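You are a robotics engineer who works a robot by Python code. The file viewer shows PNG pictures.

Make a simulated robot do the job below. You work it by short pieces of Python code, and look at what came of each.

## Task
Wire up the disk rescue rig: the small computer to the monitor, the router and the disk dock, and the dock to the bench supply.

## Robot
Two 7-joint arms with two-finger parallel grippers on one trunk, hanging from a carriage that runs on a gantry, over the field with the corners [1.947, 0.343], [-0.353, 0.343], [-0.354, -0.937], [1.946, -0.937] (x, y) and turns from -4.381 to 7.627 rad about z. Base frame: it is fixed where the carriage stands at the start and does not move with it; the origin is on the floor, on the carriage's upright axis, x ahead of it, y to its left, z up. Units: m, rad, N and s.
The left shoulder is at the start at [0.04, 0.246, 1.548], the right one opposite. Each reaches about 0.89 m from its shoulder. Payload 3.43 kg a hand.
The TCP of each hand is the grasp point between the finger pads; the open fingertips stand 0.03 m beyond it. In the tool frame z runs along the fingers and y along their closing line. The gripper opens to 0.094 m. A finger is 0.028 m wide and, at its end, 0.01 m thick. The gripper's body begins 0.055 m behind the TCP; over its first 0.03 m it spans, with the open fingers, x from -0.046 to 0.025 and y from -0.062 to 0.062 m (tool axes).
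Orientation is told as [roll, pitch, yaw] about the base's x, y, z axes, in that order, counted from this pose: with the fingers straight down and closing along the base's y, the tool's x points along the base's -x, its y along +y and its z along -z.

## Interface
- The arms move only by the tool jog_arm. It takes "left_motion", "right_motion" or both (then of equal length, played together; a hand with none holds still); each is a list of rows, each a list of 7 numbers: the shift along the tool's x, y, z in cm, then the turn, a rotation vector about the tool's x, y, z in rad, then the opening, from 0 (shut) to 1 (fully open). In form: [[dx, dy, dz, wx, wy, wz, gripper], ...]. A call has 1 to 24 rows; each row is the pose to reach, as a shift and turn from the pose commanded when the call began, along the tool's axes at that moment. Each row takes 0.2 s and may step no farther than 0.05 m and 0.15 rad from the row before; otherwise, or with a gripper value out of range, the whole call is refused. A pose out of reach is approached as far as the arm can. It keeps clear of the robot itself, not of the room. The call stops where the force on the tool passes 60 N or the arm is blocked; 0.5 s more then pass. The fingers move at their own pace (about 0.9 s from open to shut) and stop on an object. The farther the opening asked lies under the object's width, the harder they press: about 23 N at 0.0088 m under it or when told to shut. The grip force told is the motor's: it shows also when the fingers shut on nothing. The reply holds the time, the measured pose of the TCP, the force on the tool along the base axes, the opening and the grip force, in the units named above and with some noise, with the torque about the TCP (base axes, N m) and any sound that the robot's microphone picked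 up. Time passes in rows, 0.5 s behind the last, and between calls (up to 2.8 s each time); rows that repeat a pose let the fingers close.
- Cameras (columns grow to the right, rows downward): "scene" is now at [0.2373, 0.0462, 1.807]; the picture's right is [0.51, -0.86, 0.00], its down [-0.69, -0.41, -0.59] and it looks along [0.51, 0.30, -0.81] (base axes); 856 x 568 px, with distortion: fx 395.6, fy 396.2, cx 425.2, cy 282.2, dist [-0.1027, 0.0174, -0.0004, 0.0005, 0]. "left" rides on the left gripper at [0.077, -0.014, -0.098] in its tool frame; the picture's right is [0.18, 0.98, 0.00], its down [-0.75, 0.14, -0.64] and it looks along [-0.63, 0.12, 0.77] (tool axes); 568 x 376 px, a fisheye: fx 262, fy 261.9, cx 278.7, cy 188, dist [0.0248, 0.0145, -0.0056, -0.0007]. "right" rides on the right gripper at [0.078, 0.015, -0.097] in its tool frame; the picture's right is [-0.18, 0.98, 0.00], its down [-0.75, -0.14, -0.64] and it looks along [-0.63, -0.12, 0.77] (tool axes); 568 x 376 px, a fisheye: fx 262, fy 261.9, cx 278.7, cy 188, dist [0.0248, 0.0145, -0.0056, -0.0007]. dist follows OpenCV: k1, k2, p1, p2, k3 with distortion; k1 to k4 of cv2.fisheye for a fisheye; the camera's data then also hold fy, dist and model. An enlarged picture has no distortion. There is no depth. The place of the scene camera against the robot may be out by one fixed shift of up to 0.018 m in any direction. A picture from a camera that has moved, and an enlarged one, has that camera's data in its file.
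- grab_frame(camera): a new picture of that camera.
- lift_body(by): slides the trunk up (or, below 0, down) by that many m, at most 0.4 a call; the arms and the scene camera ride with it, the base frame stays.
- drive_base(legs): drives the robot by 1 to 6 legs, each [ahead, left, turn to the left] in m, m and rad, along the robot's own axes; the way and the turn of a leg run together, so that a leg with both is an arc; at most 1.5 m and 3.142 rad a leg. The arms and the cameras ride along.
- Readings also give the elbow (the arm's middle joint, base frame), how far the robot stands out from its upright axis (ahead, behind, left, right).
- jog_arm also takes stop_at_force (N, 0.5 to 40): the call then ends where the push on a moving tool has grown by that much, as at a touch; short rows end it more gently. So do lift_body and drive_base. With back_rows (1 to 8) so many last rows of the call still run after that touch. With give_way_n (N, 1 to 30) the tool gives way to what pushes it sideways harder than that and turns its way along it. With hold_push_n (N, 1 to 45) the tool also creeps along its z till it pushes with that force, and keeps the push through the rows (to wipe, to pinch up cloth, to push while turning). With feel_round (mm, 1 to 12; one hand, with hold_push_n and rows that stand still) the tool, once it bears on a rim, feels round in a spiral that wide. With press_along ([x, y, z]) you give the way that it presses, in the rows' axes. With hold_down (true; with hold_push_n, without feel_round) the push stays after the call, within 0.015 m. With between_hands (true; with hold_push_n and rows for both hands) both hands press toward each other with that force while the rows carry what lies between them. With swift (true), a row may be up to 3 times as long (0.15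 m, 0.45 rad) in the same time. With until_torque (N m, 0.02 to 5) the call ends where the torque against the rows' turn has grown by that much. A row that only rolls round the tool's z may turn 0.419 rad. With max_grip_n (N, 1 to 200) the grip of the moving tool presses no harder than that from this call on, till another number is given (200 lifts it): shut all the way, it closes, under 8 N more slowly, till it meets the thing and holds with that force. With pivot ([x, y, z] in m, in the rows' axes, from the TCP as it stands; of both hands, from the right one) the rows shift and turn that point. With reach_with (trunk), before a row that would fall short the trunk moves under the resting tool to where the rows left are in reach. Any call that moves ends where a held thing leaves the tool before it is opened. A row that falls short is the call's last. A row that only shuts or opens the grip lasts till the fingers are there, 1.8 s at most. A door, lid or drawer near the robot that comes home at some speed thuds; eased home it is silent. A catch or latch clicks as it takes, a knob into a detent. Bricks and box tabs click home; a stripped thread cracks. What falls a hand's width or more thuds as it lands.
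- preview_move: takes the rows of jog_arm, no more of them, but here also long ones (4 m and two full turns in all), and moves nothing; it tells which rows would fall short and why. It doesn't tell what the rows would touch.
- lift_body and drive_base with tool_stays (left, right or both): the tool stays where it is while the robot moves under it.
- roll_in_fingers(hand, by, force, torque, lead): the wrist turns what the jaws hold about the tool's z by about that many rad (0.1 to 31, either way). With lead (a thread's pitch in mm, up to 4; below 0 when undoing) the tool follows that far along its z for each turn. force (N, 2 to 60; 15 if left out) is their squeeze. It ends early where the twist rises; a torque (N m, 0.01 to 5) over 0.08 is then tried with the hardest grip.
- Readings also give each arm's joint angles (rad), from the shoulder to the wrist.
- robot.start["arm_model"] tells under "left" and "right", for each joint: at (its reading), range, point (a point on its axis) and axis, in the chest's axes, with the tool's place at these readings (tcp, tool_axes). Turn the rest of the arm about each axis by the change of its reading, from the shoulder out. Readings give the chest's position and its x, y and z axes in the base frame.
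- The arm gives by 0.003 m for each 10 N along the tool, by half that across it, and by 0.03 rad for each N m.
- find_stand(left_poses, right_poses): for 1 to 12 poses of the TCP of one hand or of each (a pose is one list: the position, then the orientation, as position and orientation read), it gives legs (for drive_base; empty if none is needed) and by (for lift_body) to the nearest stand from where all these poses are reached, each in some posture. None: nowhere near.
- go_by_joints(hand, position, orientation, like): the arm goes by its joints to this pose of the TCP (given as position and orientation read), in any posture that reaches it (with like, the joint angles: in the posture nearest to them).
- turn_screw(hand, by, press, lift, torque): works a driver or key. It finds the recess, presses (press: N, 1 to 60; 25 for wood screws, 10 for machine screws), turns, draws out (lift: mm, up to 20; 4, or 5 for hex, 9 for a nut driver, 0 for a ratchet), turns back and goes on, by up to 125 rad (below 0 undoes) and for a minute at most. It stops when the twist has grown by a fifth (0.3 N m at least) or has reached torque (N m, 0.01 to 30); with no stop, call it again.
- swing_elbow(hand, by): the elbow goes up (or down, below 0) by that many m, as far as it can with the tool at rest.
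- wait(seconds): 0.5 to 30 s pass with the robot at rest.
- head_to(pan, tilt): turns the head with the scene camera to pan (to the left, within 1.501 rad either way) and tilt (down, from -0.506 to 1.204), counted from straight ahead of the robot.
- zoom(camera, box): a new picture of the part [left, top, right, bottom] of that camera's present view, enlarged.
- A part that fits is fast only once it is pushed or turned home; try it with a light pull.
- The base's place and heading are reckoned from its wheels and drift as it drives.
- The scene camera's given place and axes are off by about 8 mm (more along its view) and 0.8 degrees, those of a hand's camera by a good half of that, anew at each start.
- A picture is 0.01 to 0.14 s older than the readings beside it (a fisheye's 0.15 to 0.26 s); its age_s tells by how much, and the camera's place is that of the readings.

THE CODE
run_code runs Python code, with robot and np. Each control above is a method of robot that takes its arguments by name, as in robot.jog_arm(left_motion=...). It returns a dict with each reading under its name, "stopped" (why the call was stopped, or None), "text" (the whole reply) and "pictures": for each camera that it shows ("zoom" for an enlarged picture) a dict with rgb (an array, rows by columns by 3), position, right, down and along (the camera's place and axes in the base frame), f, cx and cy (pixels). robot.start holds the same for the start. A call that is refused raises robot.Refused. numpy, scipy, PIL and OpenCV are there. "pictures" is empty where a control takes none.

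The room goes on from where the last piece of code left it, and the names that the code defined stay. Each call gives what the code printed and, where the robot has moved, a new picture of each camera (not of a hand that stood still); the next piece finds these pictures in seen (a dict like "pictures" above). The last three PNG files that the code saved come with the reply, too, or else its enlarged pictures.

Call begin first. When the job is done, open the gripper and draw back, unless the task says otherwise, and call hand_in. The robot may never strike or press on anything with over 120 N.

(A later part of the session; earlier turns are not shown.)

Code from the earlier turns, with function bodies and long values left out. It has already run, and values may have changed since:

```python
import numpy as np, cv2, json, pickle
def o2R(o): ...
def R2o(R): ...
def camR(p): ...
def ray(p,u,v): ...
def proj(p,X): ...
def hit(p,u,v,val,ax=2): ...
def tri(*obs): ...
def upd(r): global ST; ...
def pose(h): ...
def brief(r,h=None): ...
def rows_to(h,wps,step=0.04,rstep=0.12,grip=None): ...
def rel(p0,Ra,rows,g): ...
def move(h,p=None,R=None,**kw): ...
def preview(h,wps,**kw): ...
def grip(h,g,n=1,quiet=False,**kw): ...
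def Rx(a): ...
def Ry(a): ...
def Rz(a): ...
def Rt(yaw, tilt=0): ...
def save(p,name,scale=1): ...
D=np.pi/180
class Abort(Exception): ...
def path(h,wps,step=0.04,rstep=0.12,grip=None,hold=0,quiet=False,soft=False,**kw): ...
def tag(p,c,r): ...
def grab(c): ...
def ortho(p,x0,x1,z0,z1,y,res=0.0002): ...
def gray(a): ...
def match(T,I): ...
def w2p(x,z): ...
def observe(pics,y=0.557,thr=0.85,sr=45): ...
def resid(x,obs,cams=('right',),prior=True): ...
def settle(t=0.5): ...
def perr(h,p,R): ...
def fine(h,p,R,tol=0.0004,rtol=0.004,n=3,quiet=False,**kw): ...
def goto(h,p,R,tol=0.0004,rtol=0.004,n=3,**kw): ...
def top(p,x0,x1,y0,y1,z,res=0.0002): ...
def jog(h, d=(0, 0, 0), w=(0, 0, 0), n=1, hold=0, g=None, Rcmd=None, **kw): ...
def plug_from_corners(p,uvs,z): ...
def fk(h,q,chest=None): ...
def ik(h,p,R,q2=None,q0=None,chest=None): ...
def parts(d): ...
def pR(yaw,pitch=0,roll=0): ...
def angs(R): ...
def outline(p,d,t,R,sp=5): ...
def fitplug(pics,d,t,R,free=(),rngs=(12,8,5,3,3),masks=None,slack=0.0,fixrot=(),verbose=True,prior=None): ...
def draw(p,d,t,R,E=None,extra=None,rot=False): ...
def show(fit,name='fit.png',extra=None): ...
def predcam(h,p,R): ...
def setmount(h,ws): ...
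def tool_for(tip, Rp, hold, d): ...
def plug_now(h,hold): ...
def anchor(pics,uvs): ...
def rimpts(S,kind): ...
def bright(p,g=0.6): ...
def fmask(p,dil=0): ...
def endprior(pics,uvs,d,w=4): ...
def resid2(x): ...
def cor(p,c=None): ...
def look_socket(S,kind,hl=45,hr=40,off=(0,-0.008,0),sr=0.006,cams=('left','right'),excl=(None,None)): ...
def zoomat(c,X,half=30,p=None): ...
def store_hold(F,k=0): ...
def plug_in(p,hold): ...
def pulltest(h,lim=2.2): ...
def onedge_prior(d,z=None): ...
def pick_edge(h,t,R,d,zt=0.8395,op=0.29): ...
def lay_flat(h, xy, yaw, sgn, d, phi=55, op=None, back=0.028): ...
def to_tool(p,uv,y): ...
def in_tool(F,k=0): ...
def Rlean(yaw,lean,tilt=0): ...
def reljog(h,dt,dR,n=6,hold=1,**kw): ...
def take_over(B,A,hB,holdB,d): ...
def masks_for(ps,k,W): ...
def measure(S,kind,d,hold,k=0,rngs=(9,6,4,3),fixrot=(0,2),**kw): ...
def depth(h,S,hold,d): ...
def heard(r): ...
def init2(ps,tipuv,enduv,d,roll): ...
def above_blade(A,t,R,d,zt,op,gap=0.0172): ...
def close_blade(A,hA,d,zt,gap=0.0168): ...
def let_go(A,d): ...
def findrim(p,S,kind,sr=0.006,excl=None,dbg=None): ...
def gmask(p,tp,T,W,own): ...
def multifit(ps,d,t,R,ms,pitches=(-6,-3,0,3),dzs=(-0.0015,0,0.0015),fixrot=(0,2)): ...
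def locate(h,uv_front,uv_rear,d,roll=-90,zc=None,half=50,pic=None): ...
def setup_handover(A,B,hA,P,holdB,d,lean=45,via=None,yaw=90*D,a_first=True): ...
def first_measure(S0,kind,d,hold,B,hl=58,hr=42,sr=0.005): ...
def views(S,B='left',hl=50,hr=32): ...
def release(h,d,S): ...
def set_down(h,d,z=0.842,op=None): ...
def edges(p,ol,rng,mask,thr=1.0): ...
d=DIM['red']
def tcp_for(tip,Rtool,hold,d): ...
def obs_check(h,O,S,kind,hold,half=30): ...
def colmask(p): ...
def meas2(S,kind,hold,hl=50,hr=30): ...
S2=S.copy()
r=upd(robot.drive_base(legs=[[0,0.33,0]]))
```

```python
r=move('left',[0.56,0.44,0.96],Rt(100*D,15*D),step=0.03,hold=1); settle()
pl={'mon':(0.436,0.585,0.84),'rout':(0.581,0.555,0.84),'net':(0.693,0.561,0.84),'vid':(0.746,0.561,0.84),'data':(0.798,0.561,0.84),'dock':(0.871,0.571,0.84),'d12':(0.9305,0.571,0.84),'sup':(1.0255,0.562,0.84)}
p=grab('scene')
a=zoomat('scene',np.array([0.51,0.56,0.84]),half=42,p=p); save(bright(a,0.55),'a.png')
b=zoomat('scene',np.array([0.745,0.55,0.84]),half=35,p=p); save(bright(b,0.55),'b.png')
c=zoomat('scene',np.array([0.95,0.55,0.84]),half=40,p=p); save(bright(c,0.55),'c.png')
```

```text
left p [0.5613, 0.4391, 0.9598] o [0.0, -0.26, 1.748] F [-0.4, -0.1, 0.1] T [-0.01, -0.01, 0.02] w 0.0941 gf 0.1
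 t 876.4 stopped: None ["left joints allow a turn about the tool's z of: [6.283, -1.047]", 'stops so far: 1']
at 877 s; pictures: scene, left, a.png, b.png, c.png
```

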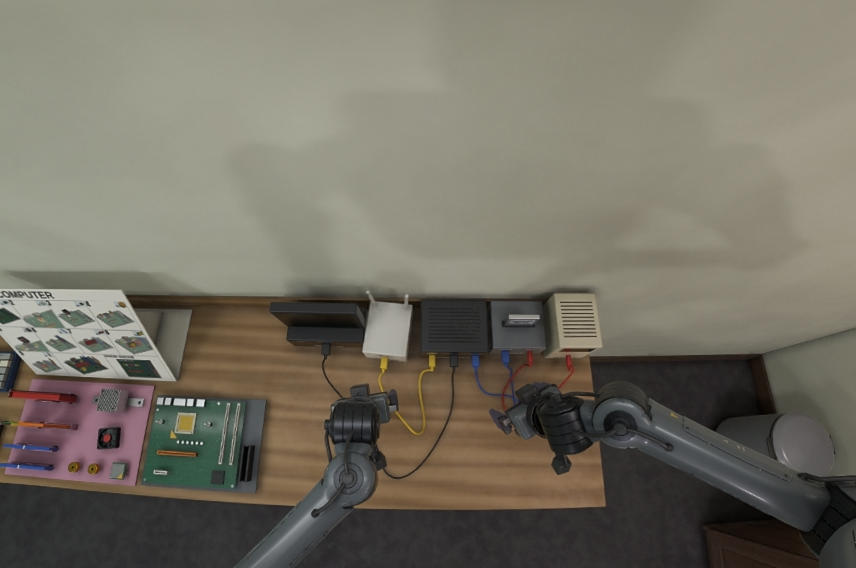

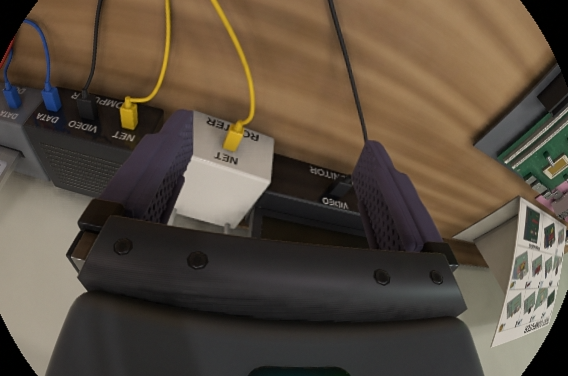

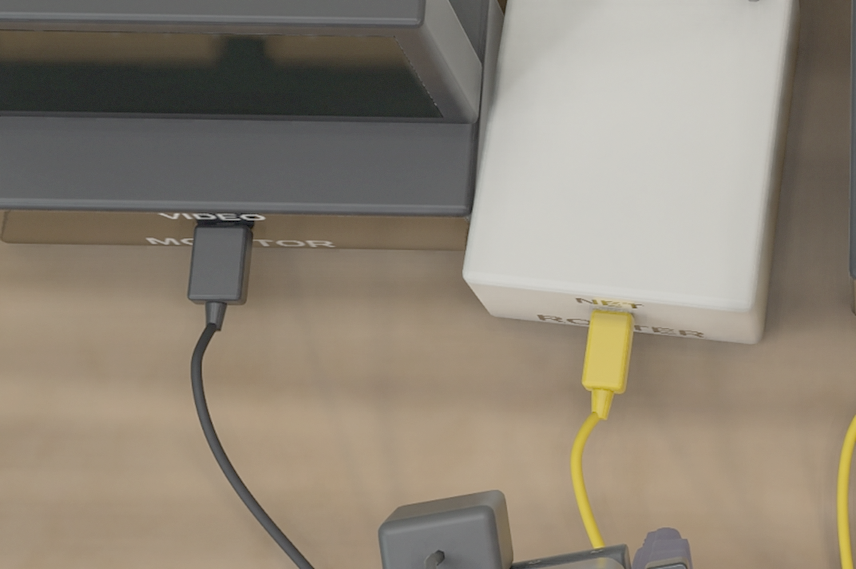

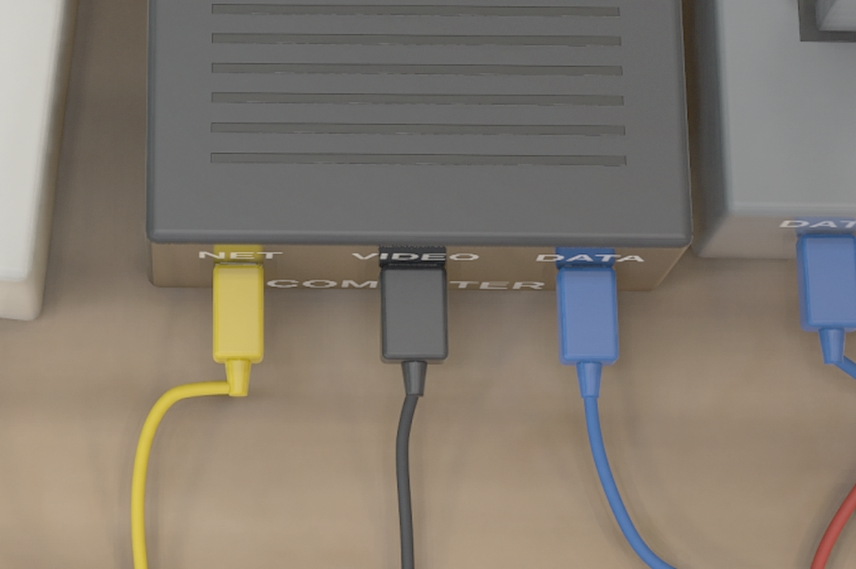

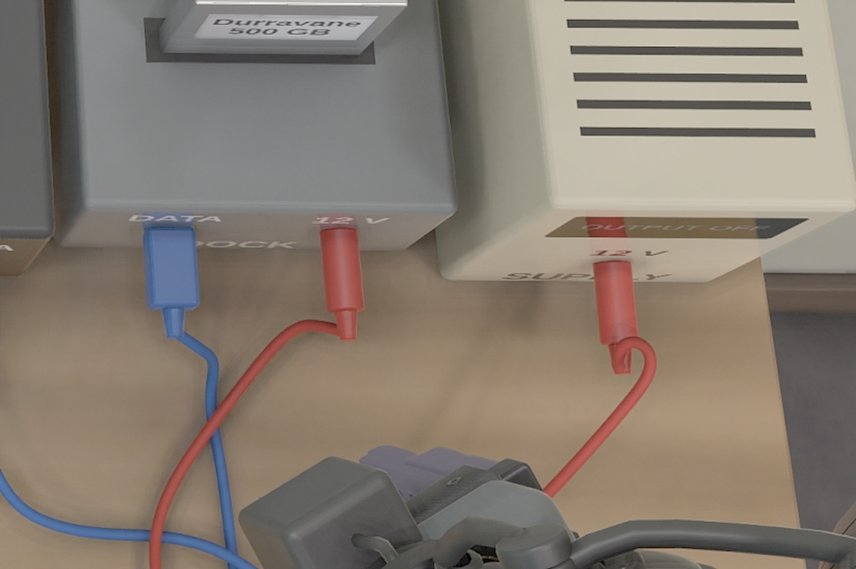

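```python
r=move('left',[0.52,0.475,0.94],Rt(85*D,10*D),step=0.03,hold=1); settle()
p=grab('left')
a=zoomat('left',np.array([0.579,0.548,0.84]),half=26,p=p); b=zoomat('left',np.array([0.436,0.575,0.84]),half=26,p=p)
save(np.hstack([bright(a,0.7),bright(b,0.45)]),'a.png')
s=cor(grab('scene'))
z=cor(zoomat('scene',np.array([0.60,0.61,0.87]),half=50)); save(bright(z),'b.png')
print('FL,FR',hit(s,363,352,0.878),hit(s,405,356,0.878))
```

```text
left p [0.5199, 0.476, 0.9384] o [-0.001, -0.176, 1.48] F [0.4, -0.9, -0.8] T [-0.01, 0.01, 0.02] w 0.0941 gf 0.0
 t 877.9 stopped: None ["left joints allow a turn about the tool's z of: [5.76, -0.873]", 'stops so far: 1']
FL,FR [0.5286 0.5521 0.878 ] [0.6258 0.5443 0.878 ]
at 878 s; pictures: scene, left, a.png, b.png
```

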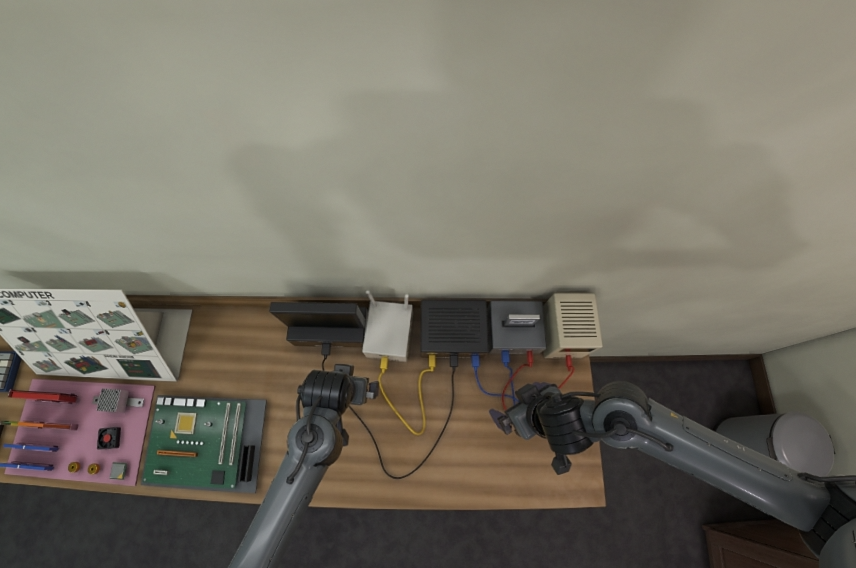

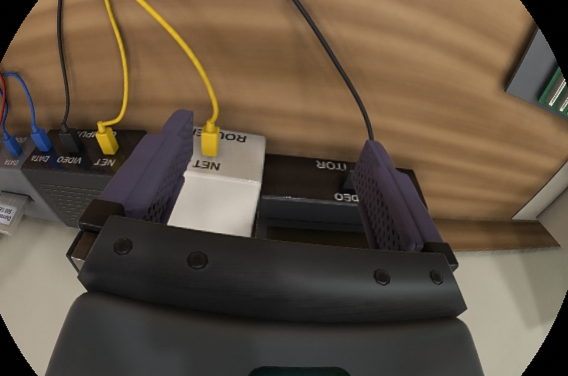

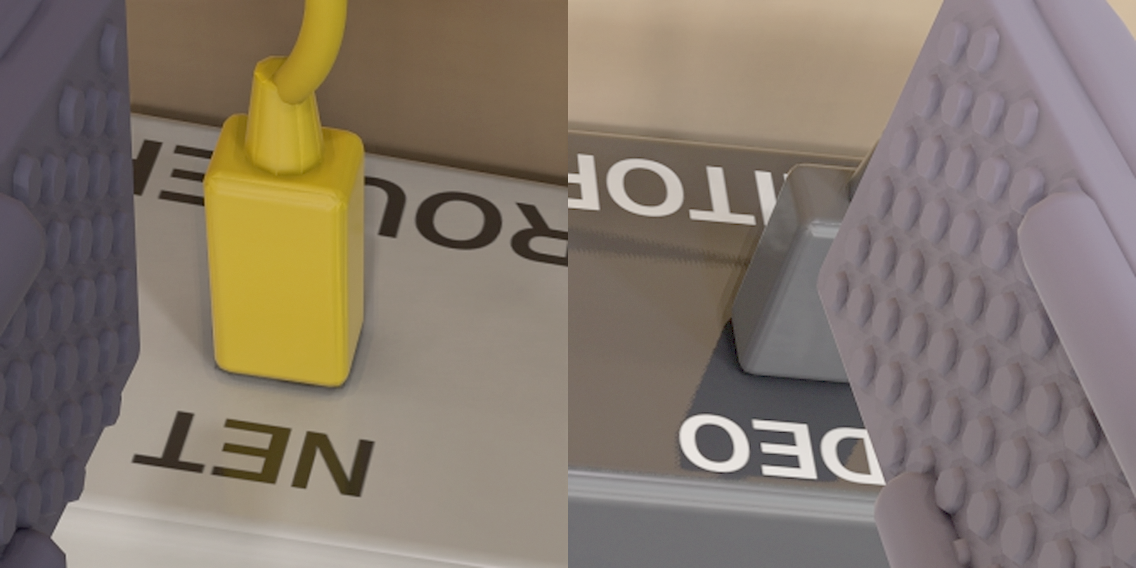

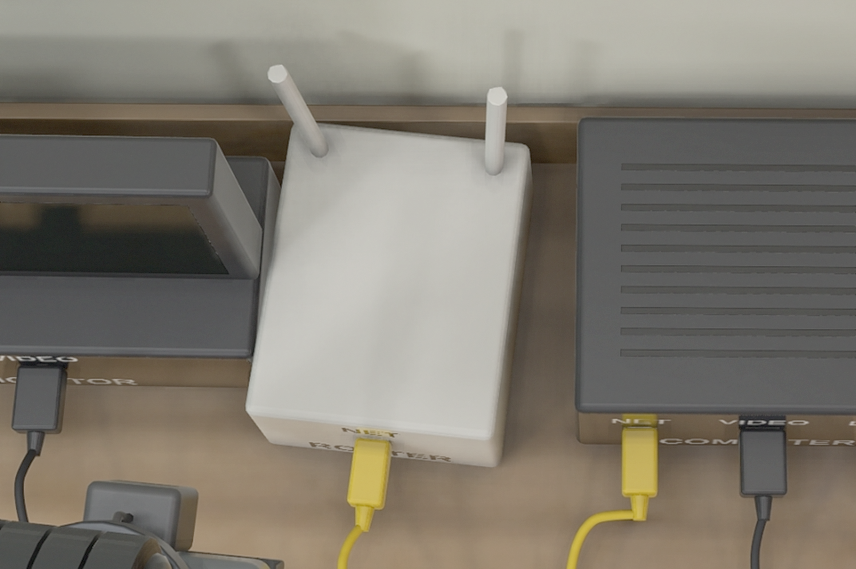

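```python
r=move('left',[0.42,0.36,1.10],Rt(90*D,5*D),step=0.03,grip=1.0,hold=1)
r=move('right',[1.06,0.33,1.10],Rt(100*D,5*D),step=0.03,grip=1.0,hold=1)
r=settle(3.0); brief(r); print(heard(r))
z=zoomat('scene',np.array([0.73,0.50,0.82]),half=125); save(bright(z,0.75),'b.png')
```

```text
left p [0.4186, 0.3594, 1.1016] o [-0.002, -0.086, 1.566] F [-0.6, 0.0, 0.2] T [-0.01, -0.02, 0.01] w 0.0941 gf 0.0
 t 880.6 stopped: None ["left joints allow a turn about the tool's z of: [2.443, -3.316]", 'stops so far: 1']
right p [1.0591, 0.3302, 1.0997] o [0.004, -0.093, 1.744] F [0.1, -0.9, 0.7] T [-0.02, 0.01, 0.03] w 0.094 gf 0.0
 t 882.8 stopped: None ["right joints allow a turn about the tool's z of: [1.047, -4.712]", 'stops so far: 1']
left p [0.4187, 0.3595, 1.1013] o [-0.002, -0.086, 1.566] F [-0.1, -0.1, -1.0] T [0.03, -0.02, 0.0] w 0.0941 gf 0.0
right p [1.0593, 0.3306, 1.0997] o [0.004, -0.095, 1.744] F [-0.2, -0.4, -0.1] T [0.01, 0.04, -0.04] w 0.094 gf 0.0
 t 885.8 stopped: None ['stops so far: 1']
[]
at 886 s; pictures: scene, right, left, b.png
```

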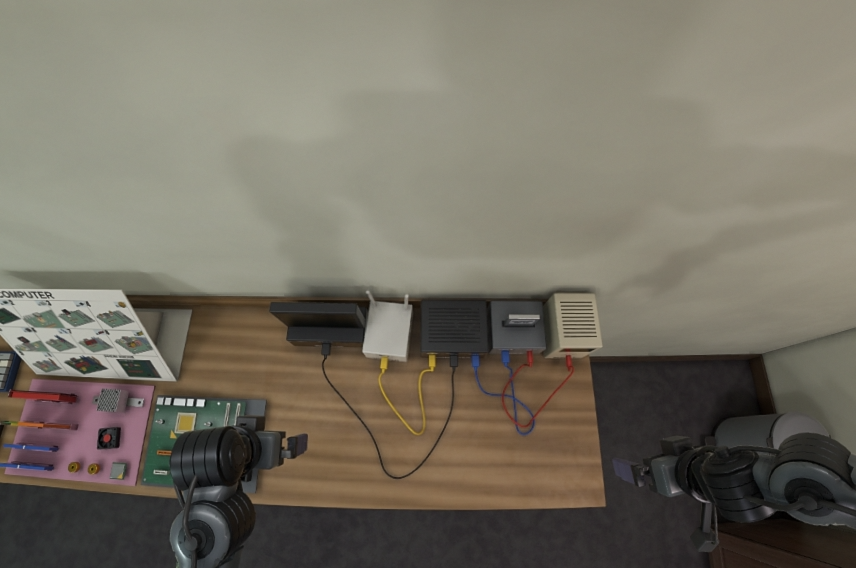

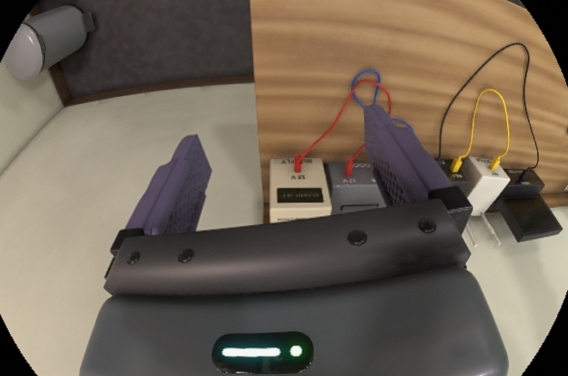

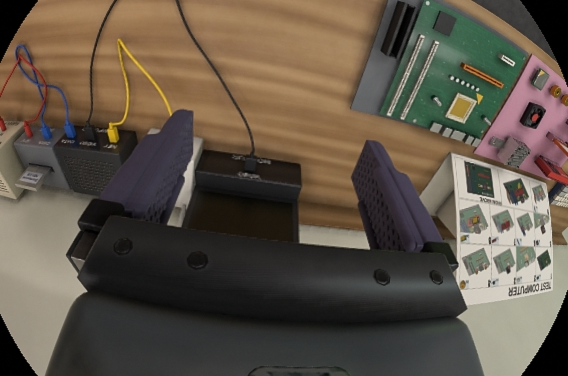

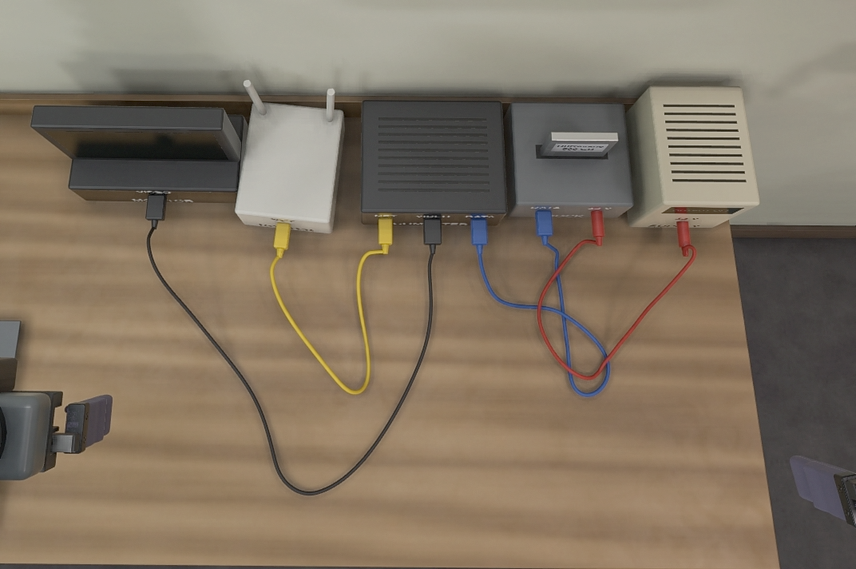

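Request:
hand_in()

```text
Handed in.
```

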